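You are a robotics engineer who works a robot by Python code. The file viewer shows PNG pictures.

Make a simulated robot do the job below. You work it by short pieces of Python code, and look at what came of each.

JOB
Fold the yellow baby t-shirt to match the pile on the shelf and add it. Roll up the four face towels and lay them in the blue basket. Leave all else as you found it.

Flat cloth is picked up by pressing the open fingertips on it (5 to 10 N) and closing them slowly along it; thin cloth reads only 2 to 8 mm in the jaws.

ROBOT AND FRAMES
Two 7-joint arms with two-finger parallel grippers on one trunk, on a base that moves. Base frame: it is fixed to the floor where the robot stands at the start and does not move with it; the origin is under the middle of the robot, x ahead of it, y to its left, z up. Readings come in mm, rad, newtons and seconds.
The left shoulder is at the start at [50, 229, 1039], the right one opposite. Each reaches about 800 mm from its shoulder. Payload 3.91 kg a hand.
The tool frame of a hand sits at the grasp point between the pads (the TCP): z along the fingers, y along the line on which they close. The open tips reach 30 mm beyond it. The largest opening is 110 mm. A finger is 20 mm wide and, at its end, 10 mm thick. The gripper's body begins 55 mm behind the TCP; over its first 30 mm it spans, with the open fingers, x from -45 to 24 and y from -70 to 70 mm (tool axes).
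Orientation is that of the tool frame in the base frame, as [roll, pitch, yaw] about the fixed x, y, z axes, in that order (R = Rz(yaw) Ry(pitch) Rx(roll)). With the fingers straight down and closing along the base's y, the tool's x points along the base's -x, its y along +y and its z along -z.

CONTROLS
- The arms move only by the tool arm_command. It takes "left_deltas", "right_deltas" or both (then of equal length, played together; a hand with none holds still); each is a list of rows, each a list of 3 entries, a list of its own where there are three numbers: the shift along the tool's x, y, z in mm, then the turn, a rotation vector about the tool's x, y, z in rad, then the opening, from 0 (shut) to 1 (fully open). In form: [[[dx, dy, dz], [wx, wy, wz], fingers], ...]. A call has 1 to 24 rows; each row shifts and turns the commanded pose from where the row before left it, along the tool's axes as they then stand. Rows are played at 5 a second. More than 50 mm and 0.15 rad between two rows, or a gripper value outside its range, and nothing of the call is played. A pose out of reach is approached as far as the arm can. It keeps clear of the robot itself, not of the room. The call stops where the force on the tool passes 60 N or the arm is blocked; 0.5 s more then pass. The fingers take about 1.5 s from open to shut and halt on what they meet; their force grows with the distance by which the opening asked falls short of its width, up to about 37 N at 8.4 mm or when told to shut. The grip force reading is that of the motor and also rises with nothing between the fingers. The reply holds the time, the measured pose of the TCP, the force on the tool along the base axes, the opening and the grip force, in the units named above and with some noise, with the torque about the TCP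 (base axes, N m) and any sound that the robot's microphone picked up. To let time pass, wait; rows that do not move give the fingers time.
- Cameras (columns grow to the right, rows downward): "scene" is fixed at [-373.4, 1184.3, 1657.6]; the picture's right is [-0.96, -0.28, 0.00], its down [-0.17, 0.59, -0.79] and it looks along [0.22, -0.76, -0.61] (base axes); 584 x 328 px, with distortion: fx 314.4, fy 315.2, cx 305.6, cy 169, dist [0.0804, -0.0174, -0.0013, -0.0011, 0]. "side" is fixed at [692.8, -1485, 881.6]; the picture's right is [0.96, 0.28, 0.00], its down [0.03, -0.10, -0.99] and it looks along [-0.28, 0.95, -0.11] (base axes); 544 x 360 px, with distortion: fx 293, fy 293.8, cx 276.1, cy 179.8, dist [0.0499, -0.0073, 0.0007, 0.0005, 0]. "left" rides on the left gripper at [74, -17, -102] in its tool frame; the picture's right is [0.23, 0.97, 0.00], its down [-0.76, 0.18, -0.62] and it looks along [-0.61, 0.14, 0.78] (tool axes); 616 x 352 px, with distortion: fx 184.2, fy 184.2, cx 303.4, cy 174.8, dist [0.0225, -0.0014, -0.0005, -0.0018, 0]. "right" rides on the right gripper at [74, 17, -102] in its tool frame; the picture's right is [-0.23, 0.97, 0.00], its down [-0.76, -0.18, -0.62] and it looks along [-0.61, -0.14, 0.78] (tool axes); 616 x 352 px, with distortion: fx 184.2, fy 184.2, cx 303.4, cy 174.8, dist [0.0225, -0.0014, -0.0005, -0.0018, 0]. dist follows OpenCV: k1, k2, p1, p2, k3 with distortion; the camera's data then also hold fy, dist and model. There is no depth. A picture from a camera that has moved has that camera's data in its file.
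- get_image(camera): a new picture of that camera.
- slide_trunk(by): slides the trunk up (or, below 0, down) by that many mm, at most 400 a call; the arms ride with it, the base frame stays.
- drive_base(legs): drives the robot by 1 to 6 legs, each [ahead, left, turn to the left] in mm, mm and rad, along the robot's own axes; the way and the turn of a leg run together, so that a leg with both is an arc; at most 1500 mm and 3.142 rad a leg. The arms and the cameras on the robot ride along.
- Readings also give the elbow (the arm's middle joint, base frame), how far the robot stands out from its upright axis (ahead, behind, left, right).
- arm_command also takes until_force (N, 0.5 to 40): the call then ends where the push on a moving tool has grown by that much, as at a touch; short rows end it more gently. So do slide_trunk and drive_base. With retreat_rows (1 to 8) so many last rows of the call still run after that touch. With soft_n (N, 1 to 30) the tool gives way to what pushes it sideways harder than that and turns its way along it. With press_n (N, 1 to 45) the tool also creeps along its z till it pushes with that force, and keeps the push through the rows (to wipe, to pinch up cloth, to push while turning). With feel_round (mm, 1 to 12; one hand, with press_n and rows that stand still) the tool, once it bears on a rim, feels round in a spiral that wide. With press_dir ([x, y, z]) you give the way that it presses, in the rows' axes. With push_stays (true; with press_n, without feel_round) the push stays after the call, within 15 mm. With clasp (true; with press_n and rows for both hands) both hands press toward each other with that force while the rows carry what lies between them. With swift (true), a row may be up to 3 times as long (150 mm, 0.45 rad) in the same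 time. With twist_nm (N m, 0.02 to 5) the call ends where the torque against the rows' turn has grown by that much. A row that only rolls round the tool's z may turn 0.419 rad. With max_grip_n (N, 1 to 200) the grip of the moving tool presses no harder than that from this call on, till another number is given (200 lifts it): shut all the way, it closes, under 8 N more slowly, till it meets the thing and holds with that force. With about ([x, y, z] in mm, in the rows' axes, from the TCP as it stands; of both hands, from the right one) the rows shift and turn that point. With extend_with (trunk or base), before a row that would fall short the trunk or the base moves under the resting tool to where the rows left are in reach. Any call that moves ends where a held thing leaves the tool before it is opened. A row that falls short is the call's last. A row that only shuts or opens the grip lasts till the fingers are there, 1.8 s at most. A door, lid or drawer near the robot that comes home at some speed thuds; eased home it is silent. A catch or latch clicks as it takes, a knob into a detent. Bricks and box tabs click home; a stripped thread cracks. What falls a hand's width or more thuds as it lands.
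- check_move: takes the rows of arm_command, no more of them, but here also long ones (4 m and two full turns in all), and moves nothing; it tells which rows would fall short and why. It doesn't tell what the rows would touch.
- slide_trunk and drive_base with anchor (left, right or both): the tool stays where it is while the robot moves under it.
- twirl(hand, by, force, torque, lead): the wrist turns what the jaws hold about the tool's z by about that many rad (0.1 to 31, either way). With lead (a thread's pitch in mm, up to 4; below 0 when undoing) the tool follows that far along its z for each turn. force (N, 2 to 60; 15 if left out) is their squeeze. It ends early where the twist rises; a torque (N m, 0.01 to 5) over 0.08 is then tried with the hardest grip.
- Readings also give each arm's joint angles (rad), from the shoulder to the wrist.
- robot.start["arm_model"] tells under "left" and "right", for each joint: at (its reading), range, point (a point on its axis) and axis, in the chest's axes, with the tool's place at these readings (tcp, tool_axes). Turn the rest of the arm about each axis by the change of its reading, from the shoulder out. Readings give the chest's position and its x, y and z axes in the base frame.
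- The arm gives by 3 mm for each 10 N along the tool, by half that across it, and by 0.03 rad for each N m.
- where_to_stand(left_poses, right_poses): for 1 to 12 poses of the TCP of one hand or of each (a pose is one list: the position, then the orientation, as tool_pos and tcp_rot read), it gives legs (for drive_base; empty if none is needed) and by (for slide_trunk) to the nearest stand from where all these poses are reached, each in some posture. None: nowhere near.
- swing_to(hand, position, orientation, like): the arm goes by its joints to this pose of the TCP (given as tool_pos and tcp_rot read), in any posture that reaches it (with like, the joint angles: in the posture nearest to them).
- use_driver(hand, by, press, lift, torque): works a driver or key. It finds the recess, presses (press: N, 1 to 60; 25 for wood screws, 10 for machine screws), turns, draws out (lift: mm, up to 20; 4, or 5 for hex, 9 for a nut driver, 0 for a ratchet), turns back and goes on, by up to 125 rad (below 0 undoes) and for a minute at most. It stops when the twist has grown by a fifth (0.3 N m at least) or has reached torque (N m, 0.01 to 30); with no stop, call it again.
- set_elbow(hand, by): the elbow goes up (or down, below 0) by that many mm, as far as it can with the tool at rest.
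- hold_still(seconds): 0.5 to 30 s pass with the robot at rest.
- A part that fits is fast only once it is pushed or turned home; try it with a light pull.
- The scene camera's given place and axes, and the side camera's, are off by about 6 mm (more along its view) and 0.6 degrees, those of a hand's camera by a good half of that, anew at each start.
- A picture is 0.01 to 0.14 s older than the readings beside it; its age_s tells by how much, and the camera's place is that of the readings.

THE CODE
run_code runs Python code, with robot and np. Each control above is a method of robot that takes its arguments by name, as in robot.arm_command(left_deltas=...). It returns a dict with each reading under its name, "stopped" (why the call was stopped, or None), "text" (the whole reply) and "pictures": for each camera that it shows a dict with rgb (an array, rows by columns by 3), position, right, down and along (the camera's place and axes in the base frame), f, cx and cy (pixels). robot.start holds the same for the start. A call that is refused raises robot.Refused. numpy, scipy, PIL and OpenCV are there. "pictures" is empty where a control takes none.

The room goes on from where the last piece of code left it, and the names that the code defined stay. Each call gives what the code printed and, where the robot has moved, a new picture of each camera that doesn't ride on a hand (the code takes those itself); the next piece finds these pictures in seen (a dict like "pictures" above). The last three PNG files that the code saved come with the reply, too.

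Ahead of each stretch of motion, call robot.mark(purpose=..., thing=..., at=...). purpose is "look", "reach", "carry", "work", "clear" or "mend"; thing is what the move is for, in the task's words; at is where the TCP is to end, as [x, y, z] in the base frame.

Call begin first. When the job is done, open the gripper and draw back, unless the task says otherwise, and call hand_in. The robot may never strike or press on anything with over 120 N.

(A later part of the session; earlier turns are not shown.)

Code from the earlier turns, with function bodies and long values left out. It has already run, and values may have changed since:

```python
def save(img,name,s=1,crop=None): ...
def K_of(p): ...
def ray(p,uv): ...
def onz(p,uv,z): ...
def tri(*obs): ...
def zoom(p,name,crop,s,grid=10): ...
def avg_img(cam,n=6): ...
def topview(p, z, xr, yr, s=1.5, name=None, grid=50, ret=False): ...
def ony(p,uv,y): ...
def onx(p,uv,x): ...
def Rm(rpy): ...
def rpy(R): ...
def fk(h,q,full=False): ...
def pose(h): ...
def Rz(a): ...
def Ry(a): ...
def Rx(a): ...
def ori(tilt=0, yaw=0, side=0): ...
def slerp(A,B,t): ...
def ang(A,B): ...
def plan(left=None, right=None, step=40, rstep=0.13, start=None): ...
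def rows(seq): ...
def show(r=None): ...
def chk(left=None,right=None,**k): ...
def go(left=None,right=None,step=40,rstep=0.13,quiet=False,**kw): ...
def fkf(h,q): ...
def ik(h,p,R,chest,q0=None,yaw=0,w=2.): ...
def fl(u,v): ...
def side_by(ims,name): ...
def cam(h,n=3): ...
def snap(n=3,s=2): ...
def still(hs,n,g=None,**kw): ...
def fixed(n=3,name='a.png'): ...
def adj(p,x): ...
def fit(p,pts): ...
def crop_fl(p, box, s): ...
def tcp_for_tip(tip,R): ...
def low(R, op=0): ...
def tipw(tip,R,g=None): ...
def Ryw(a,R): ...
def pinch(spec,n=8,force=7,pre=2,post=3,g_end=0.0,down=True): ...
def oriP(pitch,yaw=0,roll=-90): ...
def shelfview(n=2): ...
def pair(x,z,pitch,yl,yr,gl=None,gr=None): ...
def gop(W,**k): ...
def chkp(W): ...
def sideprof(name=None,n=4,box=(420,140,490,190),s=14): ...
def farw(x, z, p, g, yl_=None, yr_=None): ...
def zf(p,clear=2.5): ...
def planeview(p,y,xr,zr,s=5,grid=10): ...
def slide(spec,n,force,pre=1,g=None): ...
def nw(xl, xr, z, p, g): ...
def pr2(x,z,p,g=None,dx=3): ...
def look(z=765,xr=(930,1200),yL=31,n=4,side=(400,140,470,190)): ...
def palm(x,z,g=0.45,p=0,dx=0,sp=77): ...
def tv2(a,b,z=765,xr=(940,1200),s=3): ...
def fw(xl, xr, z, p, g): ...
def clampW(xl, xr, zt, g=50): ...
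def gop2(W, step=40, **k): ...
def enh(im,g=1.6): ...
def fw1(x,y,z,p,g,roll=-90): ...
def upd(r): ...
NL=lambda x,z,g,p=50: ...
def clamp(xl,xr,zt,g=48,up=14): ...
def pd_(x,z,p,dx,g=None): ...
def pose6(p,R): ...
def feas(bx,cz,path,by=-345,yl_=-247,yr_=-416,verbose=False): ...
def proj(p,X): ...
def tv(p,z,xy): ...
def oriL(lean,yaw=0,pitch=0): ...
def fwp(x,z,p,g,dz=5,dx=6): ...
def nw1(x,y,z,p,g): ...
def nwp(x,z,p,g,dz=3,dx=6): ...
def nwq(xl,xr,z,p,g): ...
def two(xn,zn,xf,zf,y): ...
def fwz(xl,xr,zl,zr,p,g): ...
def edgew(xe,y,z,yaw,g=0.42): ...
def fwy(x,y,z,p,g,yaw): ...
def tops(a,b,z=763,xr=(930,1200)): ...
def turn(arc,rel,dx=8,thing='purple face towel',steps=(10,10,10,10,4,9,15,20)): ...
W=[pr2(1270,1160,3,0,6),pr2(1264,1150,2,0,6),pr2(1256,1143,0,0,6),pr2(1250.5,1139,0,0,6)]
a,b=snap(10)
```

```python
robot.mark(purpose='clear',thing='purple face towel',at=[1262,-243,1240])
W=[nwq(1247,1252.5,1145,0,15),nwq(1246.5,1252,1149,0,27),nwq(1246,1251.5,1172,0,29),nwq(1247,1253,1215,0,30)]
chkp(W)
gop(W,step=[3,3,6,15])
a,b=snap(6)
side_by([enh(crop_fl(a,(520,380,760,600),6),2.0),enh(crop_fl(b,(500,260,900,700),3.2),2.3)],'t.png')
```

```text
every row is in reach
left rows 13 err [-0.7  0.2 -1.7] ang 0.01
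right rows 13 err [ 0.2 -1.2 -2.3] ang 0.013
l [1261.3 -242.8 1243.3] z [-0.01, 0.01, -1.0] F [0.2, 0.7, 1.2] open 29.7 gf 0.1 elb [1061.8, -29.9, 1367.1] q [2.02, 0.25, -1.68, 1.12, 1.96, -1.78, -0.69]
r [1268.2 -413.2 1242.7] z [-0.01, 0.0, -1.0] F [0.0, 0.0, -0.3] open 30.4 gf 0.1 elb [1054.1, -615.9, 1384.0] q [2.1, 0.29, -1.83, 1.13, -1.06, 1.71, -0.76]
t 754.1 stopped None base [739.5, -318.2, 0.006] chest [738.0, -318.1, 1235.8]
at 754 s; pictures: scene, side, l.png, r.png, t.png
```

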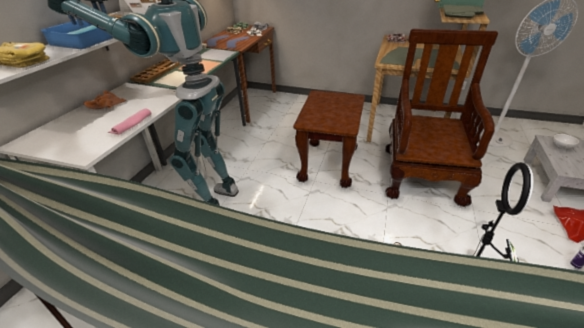

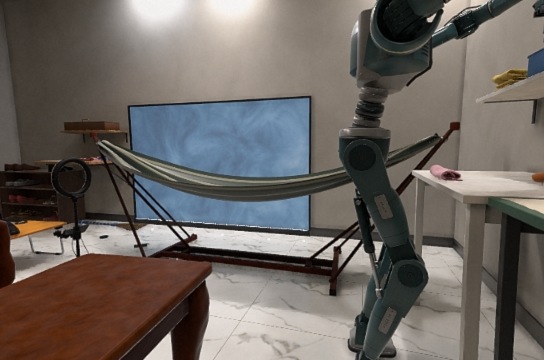

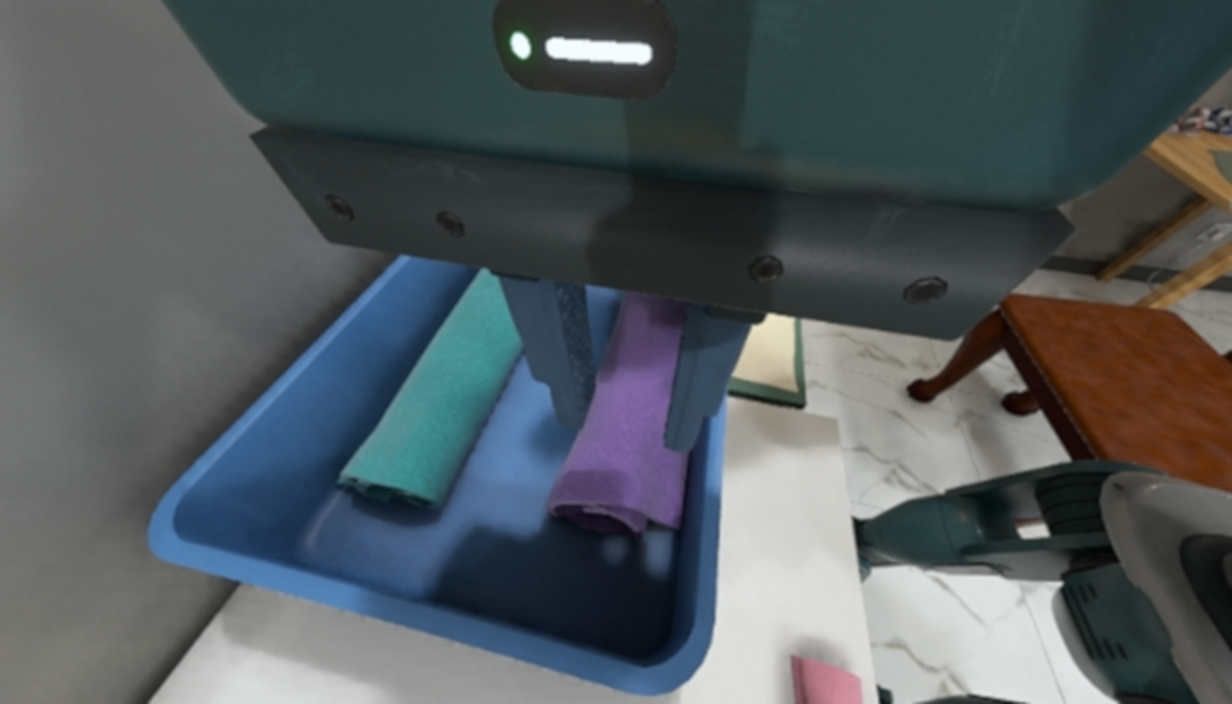

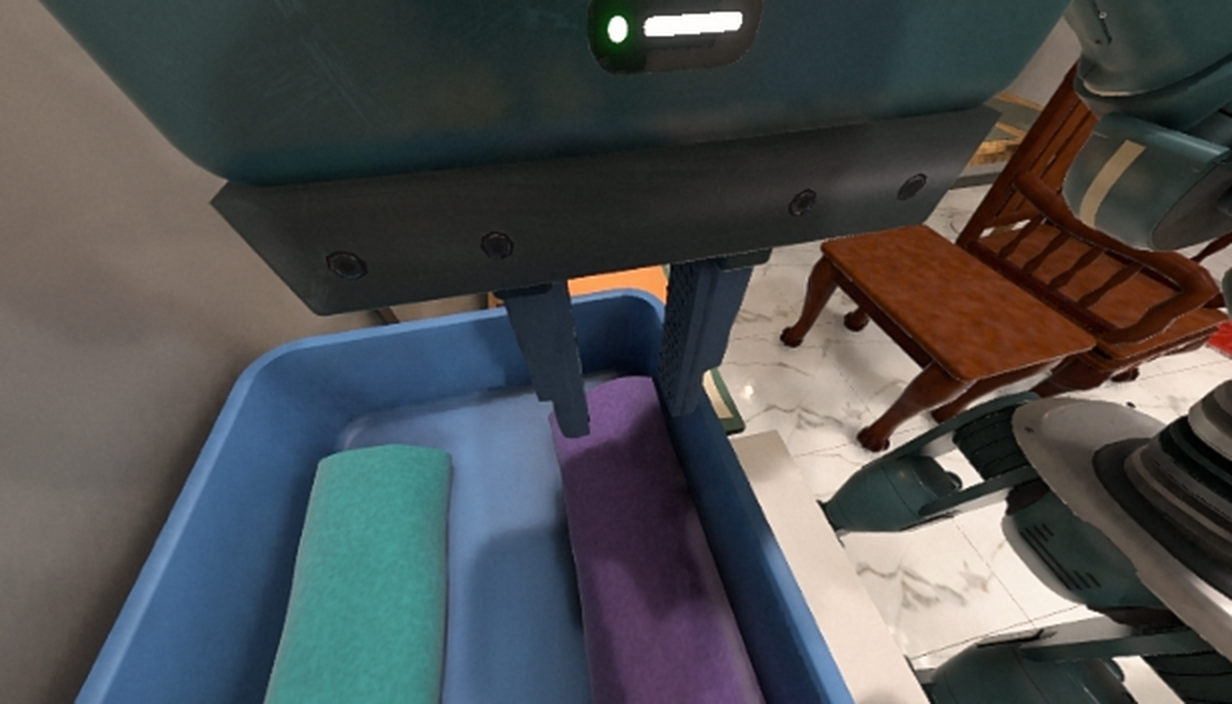

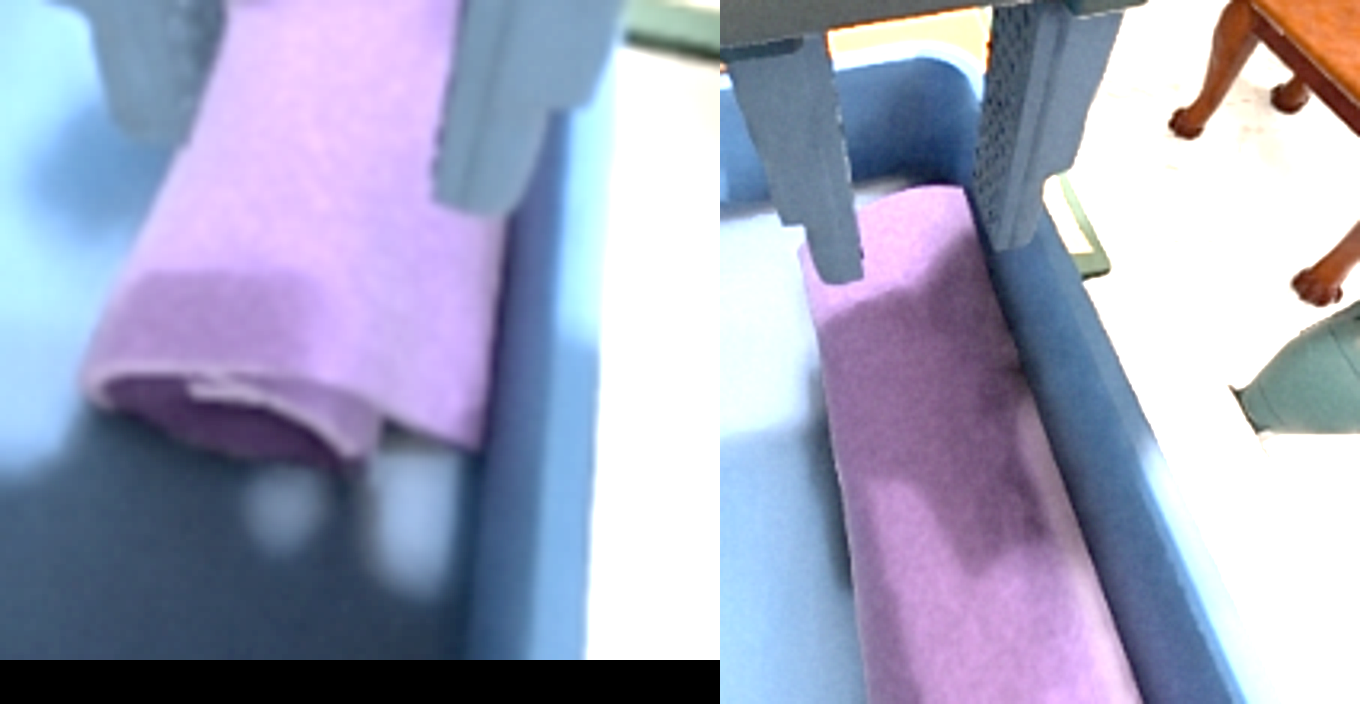

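```python
a,b=snap(8)
side_by([enh(topview(a,1135,(1210,1440),(-380,-170),s=3.4,grid=20),1.4),enh(topview(b,1135,(1210,1440),(-500,-290),s=3.4,grid=20),1.7)],'t.png')
enh(planeview(a,-211,(1210,1330),(1100,1180),s=8,grid=10),2.0).save('s.png')
```

```text
at 754 s; pictures: r.png, t.png, s.png
```

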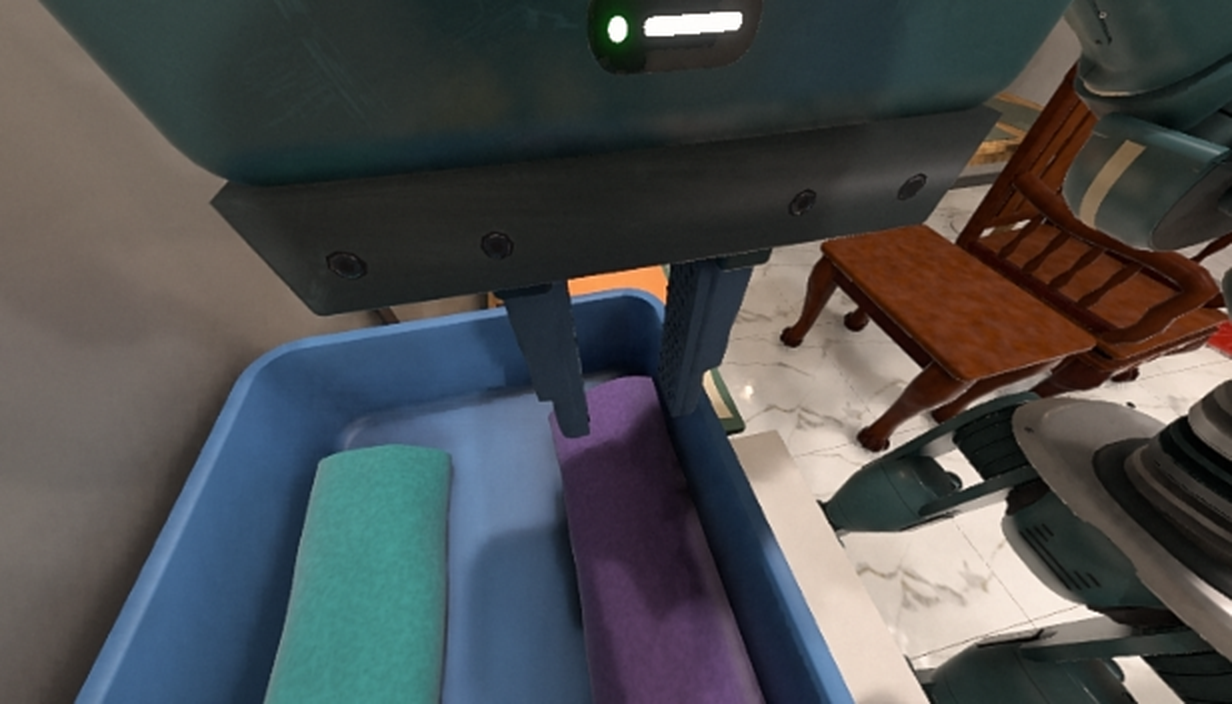

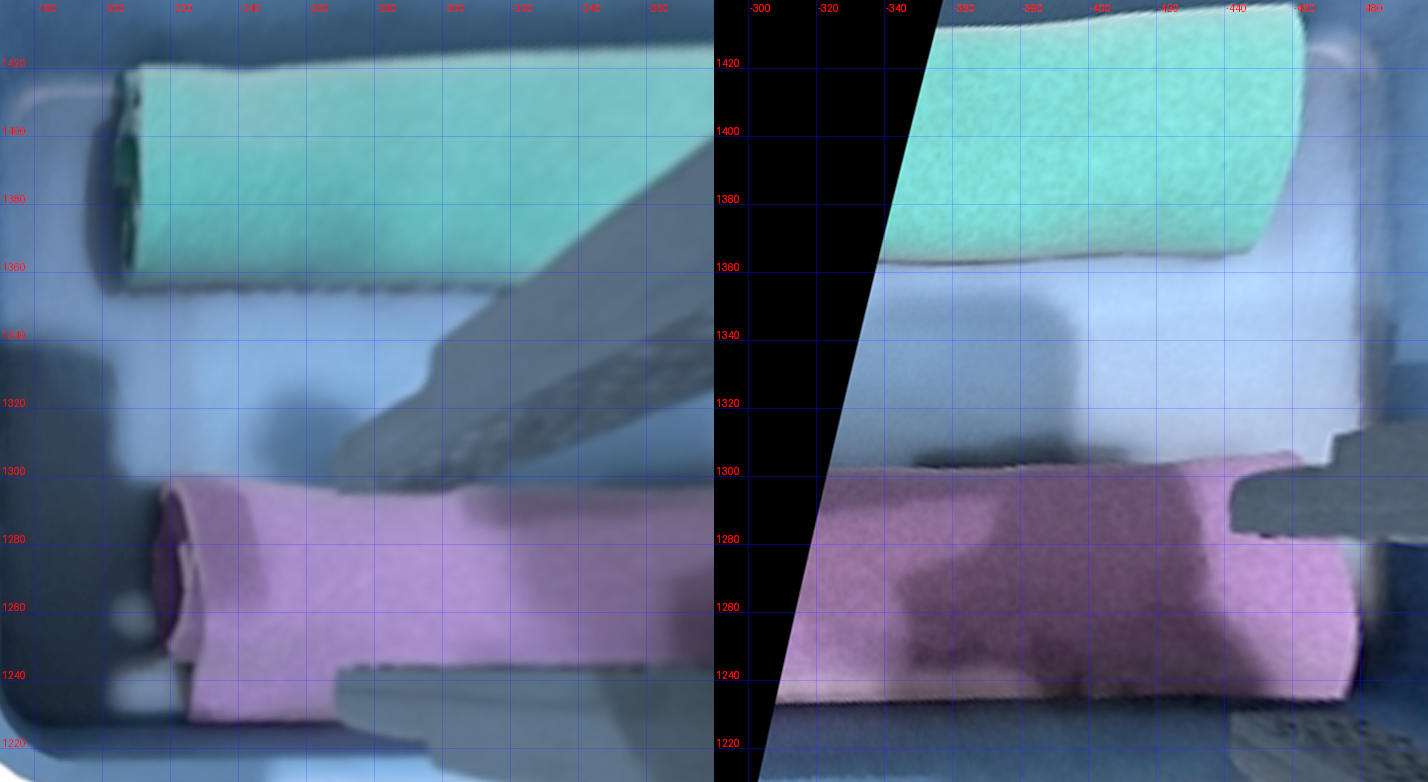

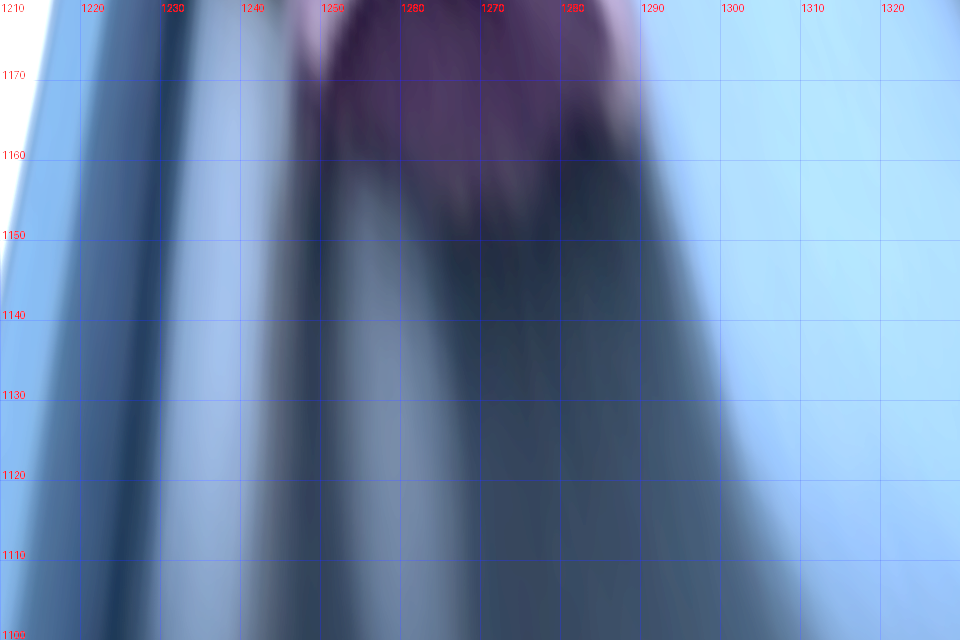

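```python
robot.mark(purpose='work',thing='purple face towel',at=[1290,-265,1157])
yl,yr=-258,-427
W=[pr2(1312,1185,0,0.04,6),pr2(1322,1160,0,0,6),pr2(1321,1128,0,0,6),pr2(1300,1127,0,0,6)]
chkp(W)
gop(W,step=[20,14,12,5])
a,b=snap(6)
side_by([enh(crop_fl(a,(560,380,860,600),5),2.0),enh(crop_fl(b,(560,260,960,700),3.2),2.3)],'t.png')
```

```text
every row is in reach
left rows 14 err [-0.1 -0.7  0.8] ang 0.004
right rows 14 err [-0.8  1.1 -0.2] ang 0.005
l [1299.9 -258.7 1157.8] z [-0.0, -0.0, -1.0] F [0.4, 0.5, 1.0] open 0.0 gf 28.8 elb [1082.9, -52.9, 1323.1] q [1.87, 0.17, -1.73, 1.01, 1.88, -1.63, -0.75]
r [1305.2 -425.9 1156.8] z [-0.0, -0.0, -1.0] F [-0.1, -0.1, -0.1] open 0.0 gf 28.8 elb [1073.0, -614.8, 1345.0] q [1.96, 0.29, -1.92, 1.09, -1.13, 1.55, -0.83]
t 758.0 stopped None base [739.5, -318.2, 0.006] chest [738.0, -318.1, 1236.2]
at 758 s; pictures: scene, side, l.png, r.png, t.png
```

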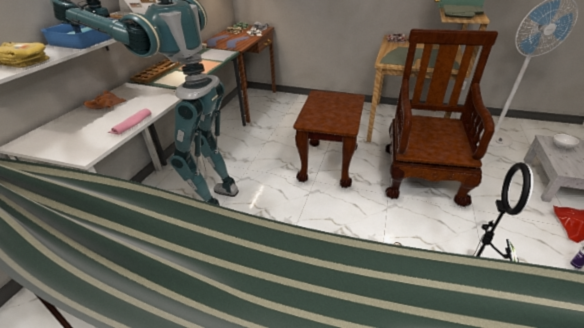

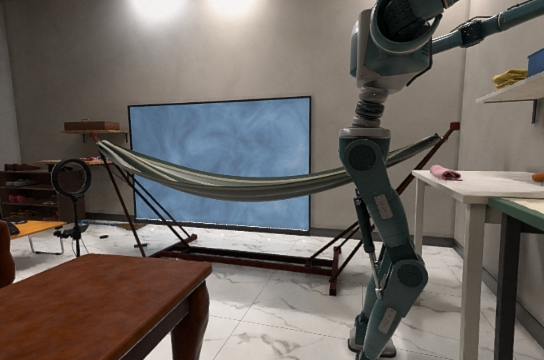

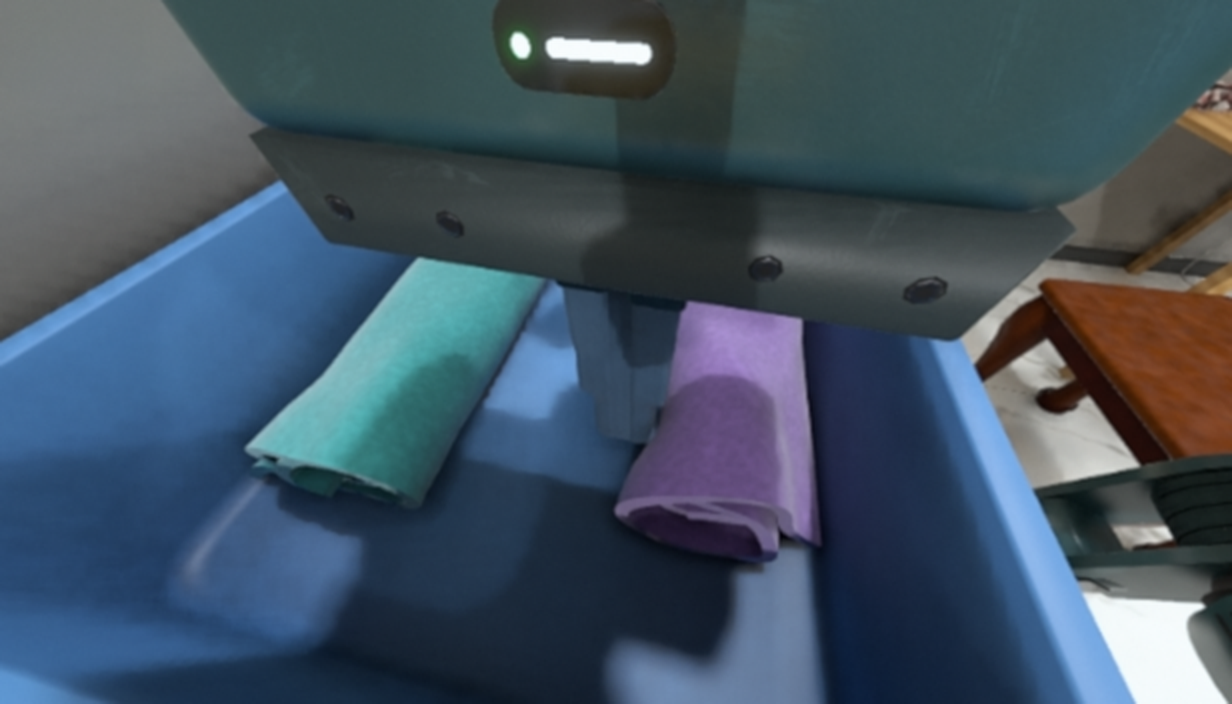

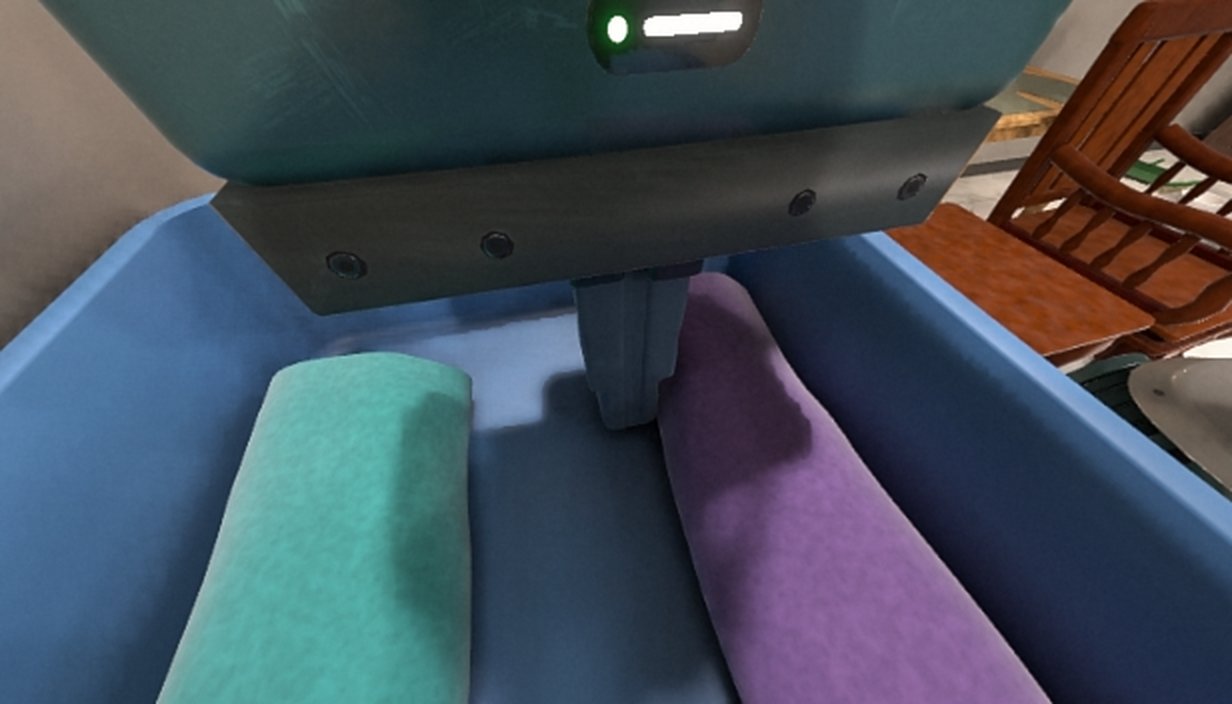

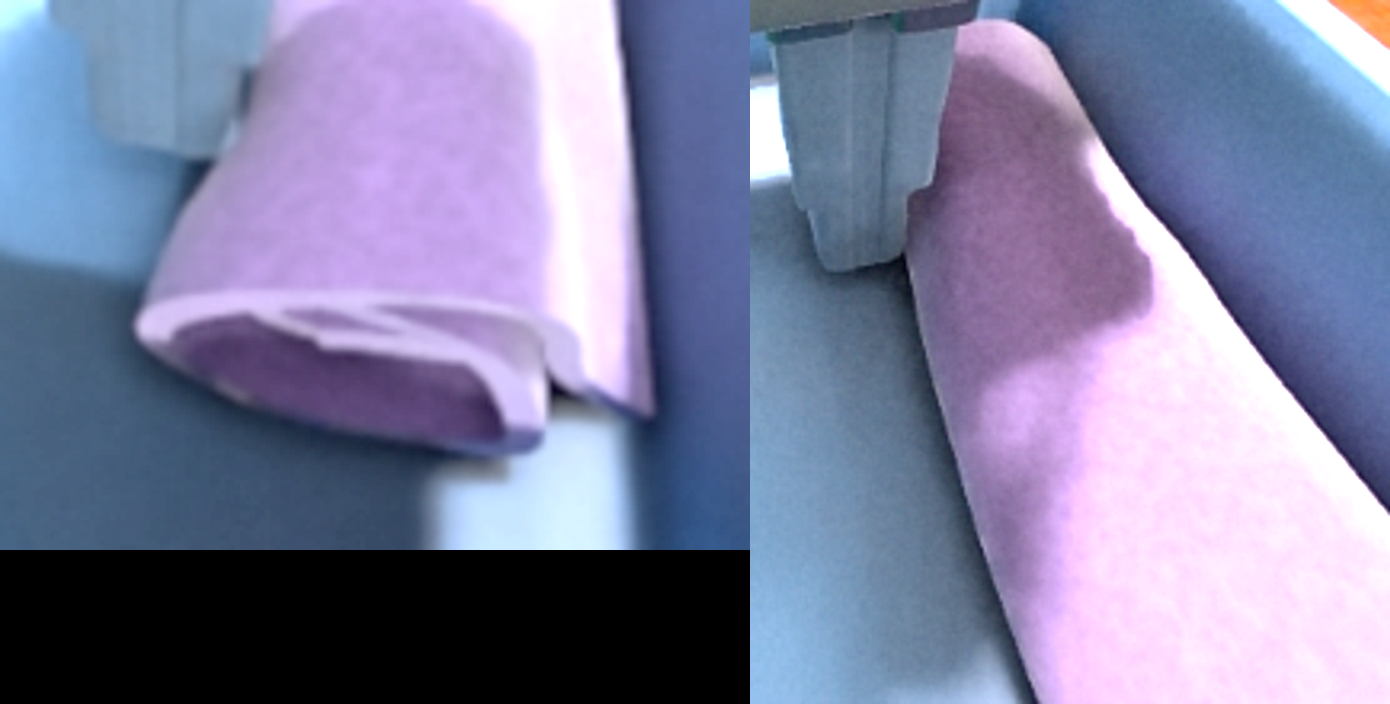

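```python
W=[pr2(1288,1127,0,0,6)]
gop(W,step=[4])
a,b=snap(6);i1=enh(crop_fl(a,(560,380,860,600),5),1.8)
robot.mark(purpose='clear',thing='purple face towel',at=[1305,-258,1235])
W=[pr2(1305,1130,0,0,6),pr2(1308,1165,0,0,6),pr2(1300,1205,3,0.1,6)]
gop(W,step=[6,15,20])
a,b=snap(6)
side_by([i1,enh(crop_fl(a,(560,400,860,620),5),1.8)],'s.png')
side_by([enh(topview(a,1135,(1210,1440),(-380,-170),s=3.4,grid=20),1.4),enh(topview(b,1135,(1210,1440),(-500,-290),s=3.4,grid=20),1.7)],'t.png')
```

```text
left rows 3 err [-0.4  0.1 -0.6] ang 0.006
right rows 3 err [ 0.8 -0.4  0.4] ang 0.007
l [1287.6 -257.9 1156.4] z [0.01, 0.0, -1.0] F [0.0, 0.7, 1.2] open 0.0 gf 28.8 elb [1079.9, -39.9, 1325.0] q [1.87, 0.22, -1.73, 1.11, 1.87, -1.62, -0.7]
r [1294.8 -427.4 1157.4] z [0.01, 0.0, -1.0] F [0.3, 0.1, -0.4] open 0.0 gf 28.9 elb [1068.0, -625.9, 1348.9] q [1.98, 0.32, -1.92, 1.18, -1.14, 1.53, -0.79]
t 759.1 stopped None base [739.5, -318.2, 0.006] chest [738.0, -318.1, 1236.2]
left rows 9 err [0.1 0.2 0.4] ang 0.003
right rows 9 err [-0.3 -0.3  0.2] ang 0.003
l [1298.5 -257.8 1235.4] z [0.05, -0.0, -1.0] F [0.0, 0.6, 1.0] open 11.2 gf 0.1 elb [1070.1, -61.9, 1358.9] q [1.99, 0.14, -1.69, 0.93, 1.91, -1.73, -0.78]
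r [1304.1 -427.3 1235.2] z [0.05, 0.0, -1.0] F [0.2, 0.3, 0.0] open 11.0 gf 0.0 elb [1060.1, -609.9, 1377.0] q [2.07, 0.27, -1.86, 1.02, -1.12, 1.66, -0.86]
t 761.7 stopped None base [739.5, -318.2, 0.006] chest [737.9, -318.1, 1236.1]
at 762 s; pictures: scene, side, r.png, s.png, t.png
```

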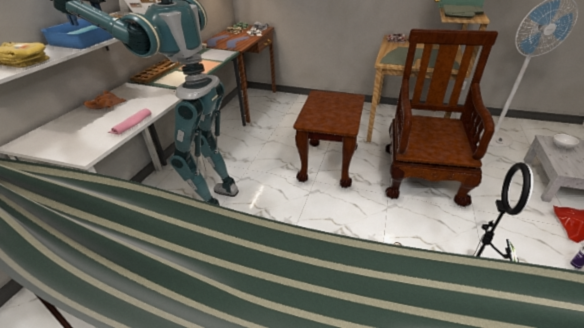

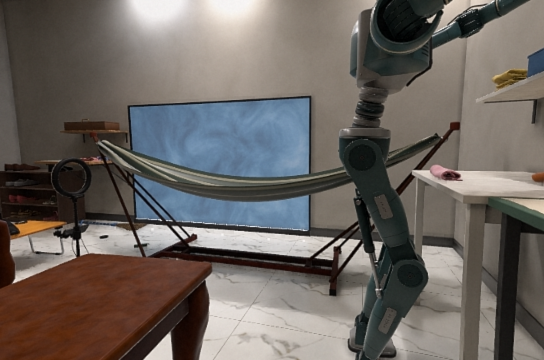

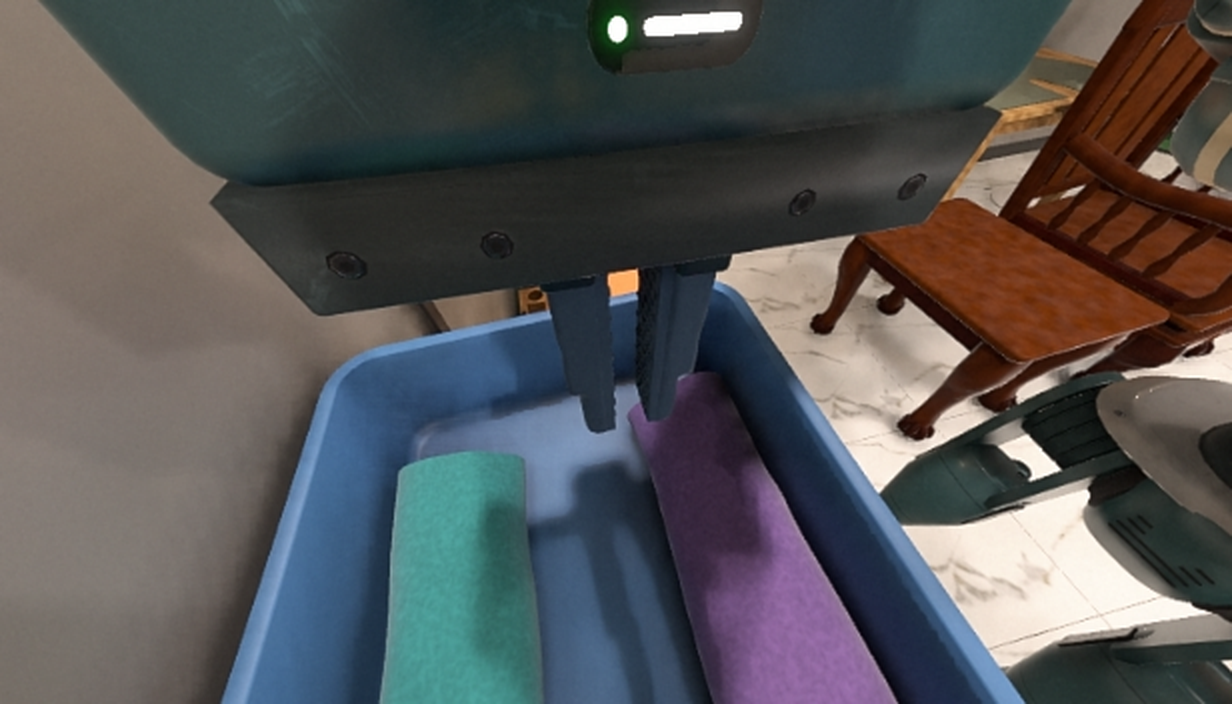

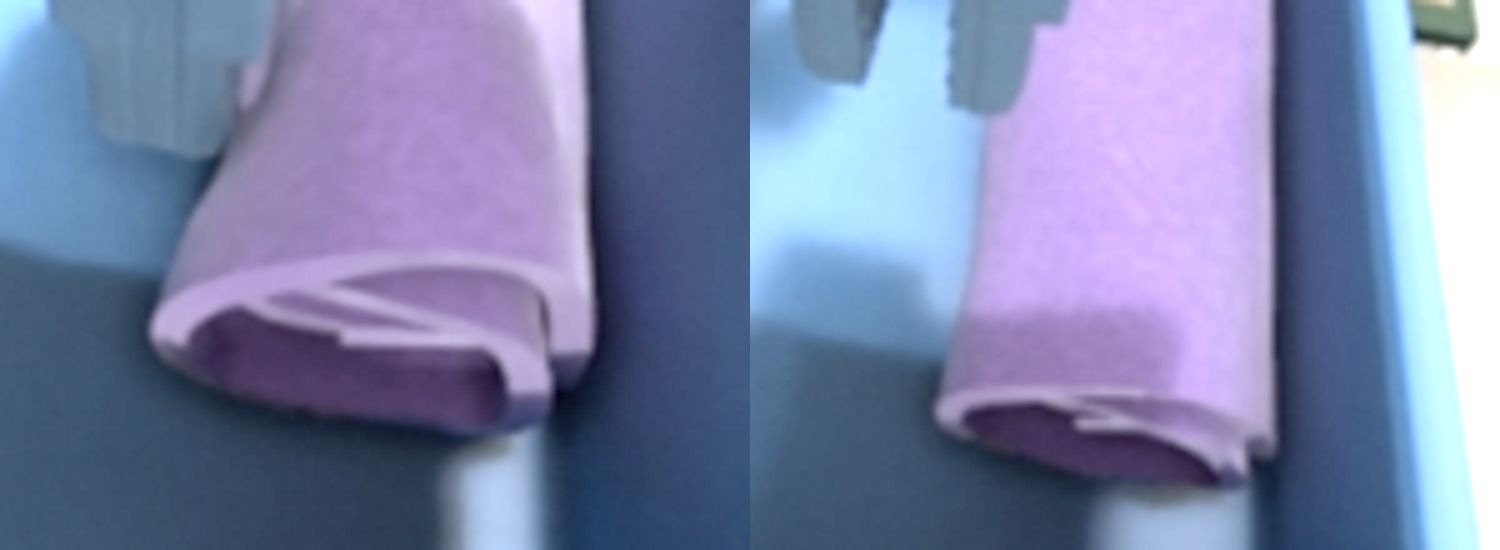

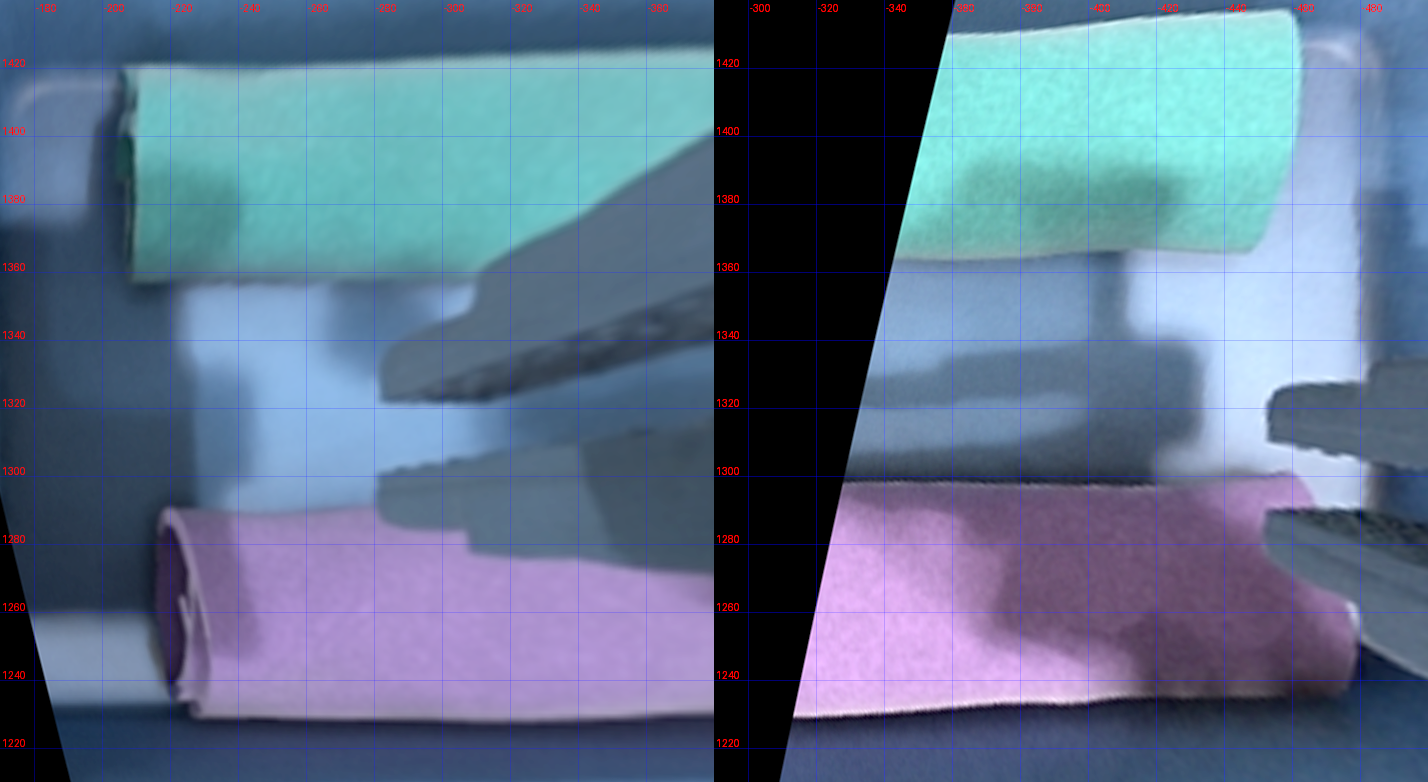

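```python
robot.mark(purpose='reach',thing='pink face towel',at=[986,-4,840])
yl,yr=-240,-409
W=[pr2(1270,1250,14,0.25,6),pr2(1190,1265,38,0.47,6)]
gop(W,step=[25,30],quiet=True)
upd(robot.drive_base(legs=[[-167,220,-0.006]]))
upd(robot.slide_trunk(by=-130));show()
```

```text
l [1004.7  -19.5 1159.8] z [0.62, 0.0, -0.79] F [0.3, 1.1, 1.4] open 51.3 gf 0.2 elb [825.1, 274.0, 1291.1] q [2.31, 0.53, -1.67, 1.97, 1.61, -1.49, -0.14]
r [1010.9 -189.  1160. ] z [0.61, 0.0, -0.79] F [0.2, 0.5, -0.4] open 52.1 gf 0.0 elb [798.0, -474.1, 1313.1] q [2.46, 0.56, -1.85, 1.98, -1.45, 1.35, -0.19]
t 768.5 stopped None base [571.6, -98.2, 0.004] chest [570.7, -96.7, 1105.1]
at 769 s; pictures: scene, side
```

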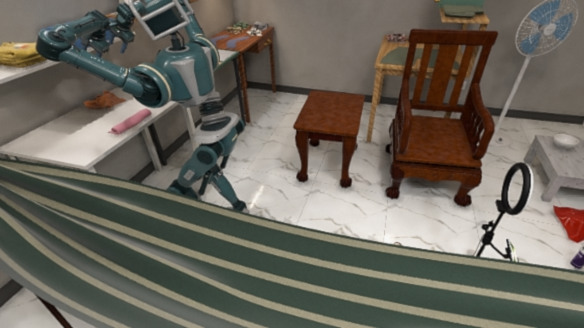

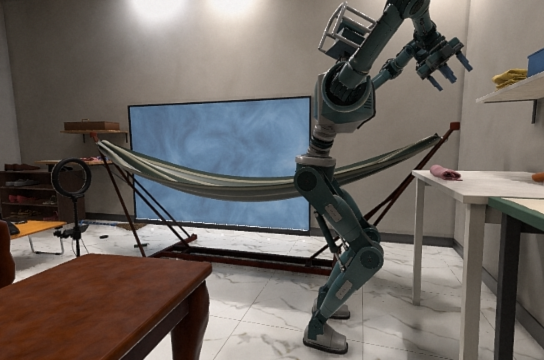

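```python
yl,yr=-4,-173
W=[pr2(1000,960,18,0.47,7),fw(1010,1017,815,0,52)]
chkp(W)
gop(W,step=[40,30])
a,b=snap(5)
def tops2(a,b,z,xr,ylr,yrr): side_by([enh(topview(a,z,xr,ylr,s=4,grid=10),1.1),enh(topview(b,z,xr,yrr,s=4,grid=10),1.3)],'t.png')
tops2(a,b,769,(930,1100),(-110,60),(-245,-75))
```

```text
every row is in reach
left rows 10 err [ 0.4 -0.1 -1.1] ang 0.005
right rows 10 err [ 0.6 -1.  -1.4] ang 0.006
l [984.4  -4.1 843.9] z [0.0, -0.0, -1.0] F [0.1, 0.6, 1.3] open 51.3 gf 0.0 elb [898.8, 265.0, 1138.8] q [1.73, 0.5, -1.98, 1.87, 1.61, -1.21, -0.23]
r [ 991.6 -174.   843.6] z [0.01, -0.0, -1.0] F [-0.2, 0.2, 0.1] open 52.1 gf 0.0 elb [906.9, -430.9, 1165.0] q [1.82, 0.41, -2.1, 1.83, -1.44, 1.11, -0.24]
t 771.7 stopped None base [571.6, -98.2, 0.004] chest [570.8, -96.9, 1102.1]
at 772 s; pictures: scene, side, l.png, r.png, t.png
```

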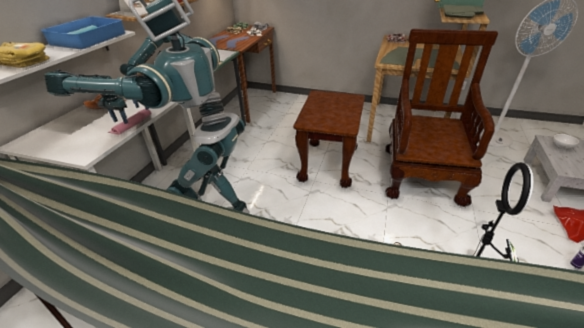

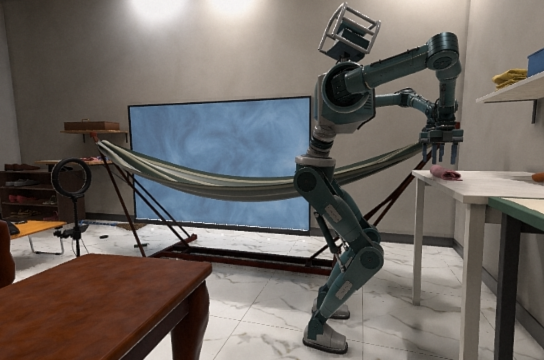

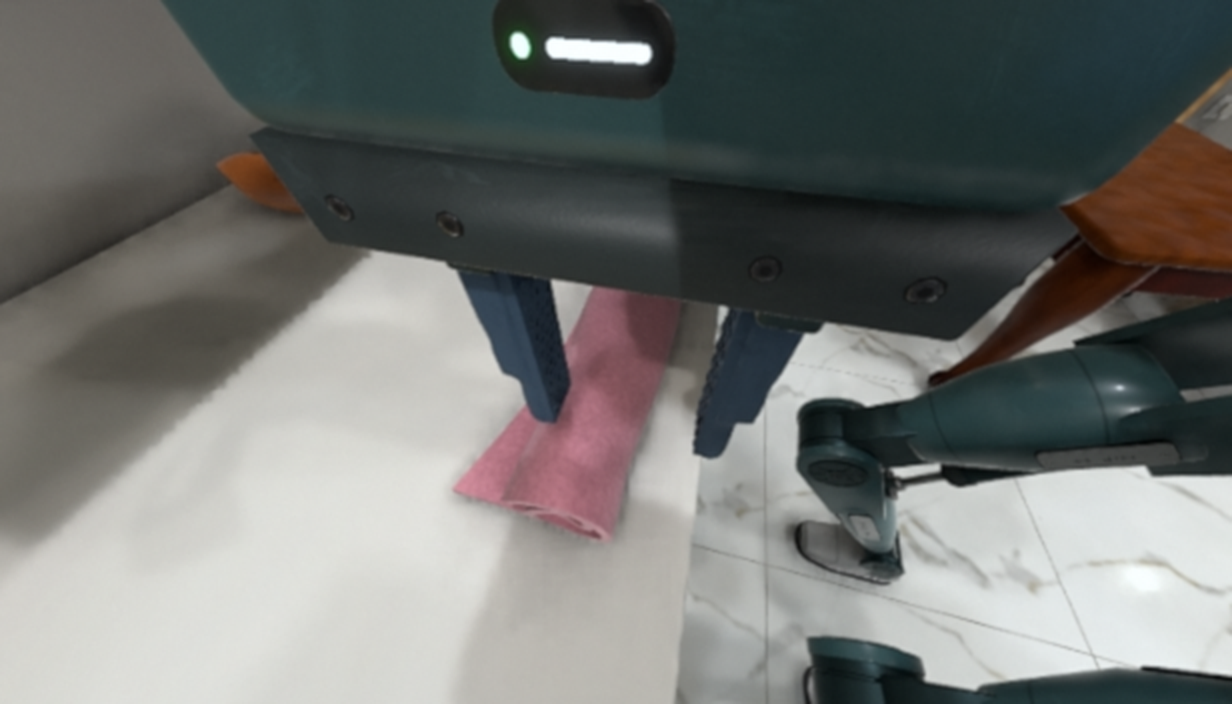

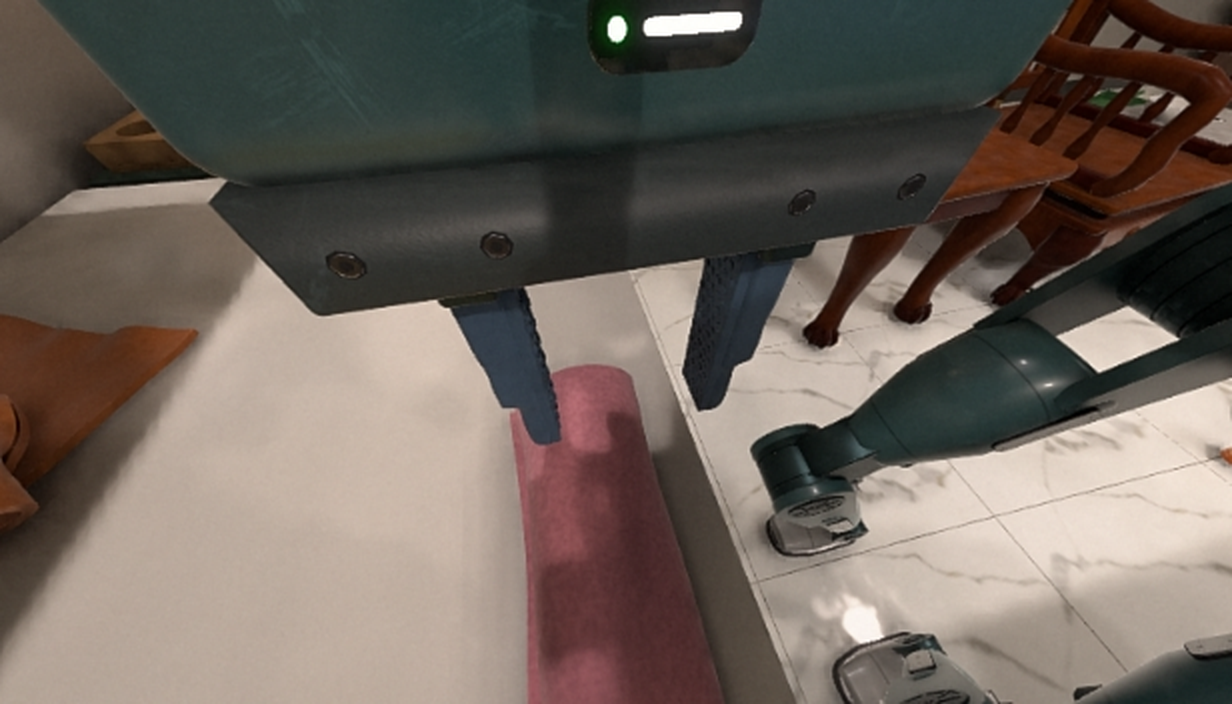

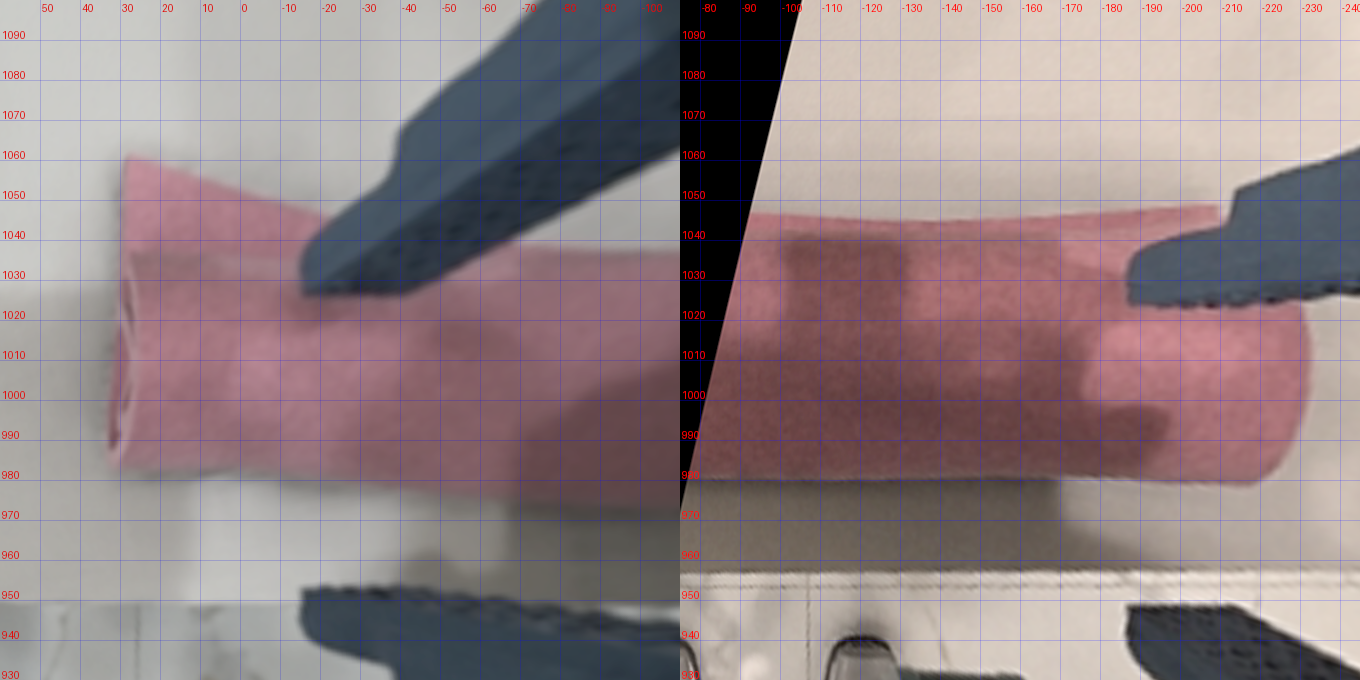

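```python
robot.mark(purpose='reach',thing='pink face towel',at=[930,-4,795])
ok=clamp(1013,1014,770.3,g=52,up=26);print(ok)
a,b=snap(3)
```

```text
clamp err [0.3 1.1]
l [930.1  -4.  795.2] z [0.74, -0.0, -0.67] F [0.1, 0.1, 1.5] open 8.6 gf 36.6 elb [912.2, 231.9, 1066.0] q [1.48, 0.37, -2.28, 2.31, 0.27, -1.61, 0.69]
r [ 937.6 -172.4  795.9] z [0.74, 0.0, -0.68] F [0.1, 1.2, -0.1] open 9.7 gf 36.7 elb [928.1, -378.1, 1101.0] q [1.6, 0.22, -2.36, 2.26, -2.75, 1.55, 0.85]
t 776.5 stopped None base [571.6, -98.2, 0.004] chest [570.8, -96.8, 1105.3]
True
at 777 s; pictures: scene, side, l.png, r.png
```

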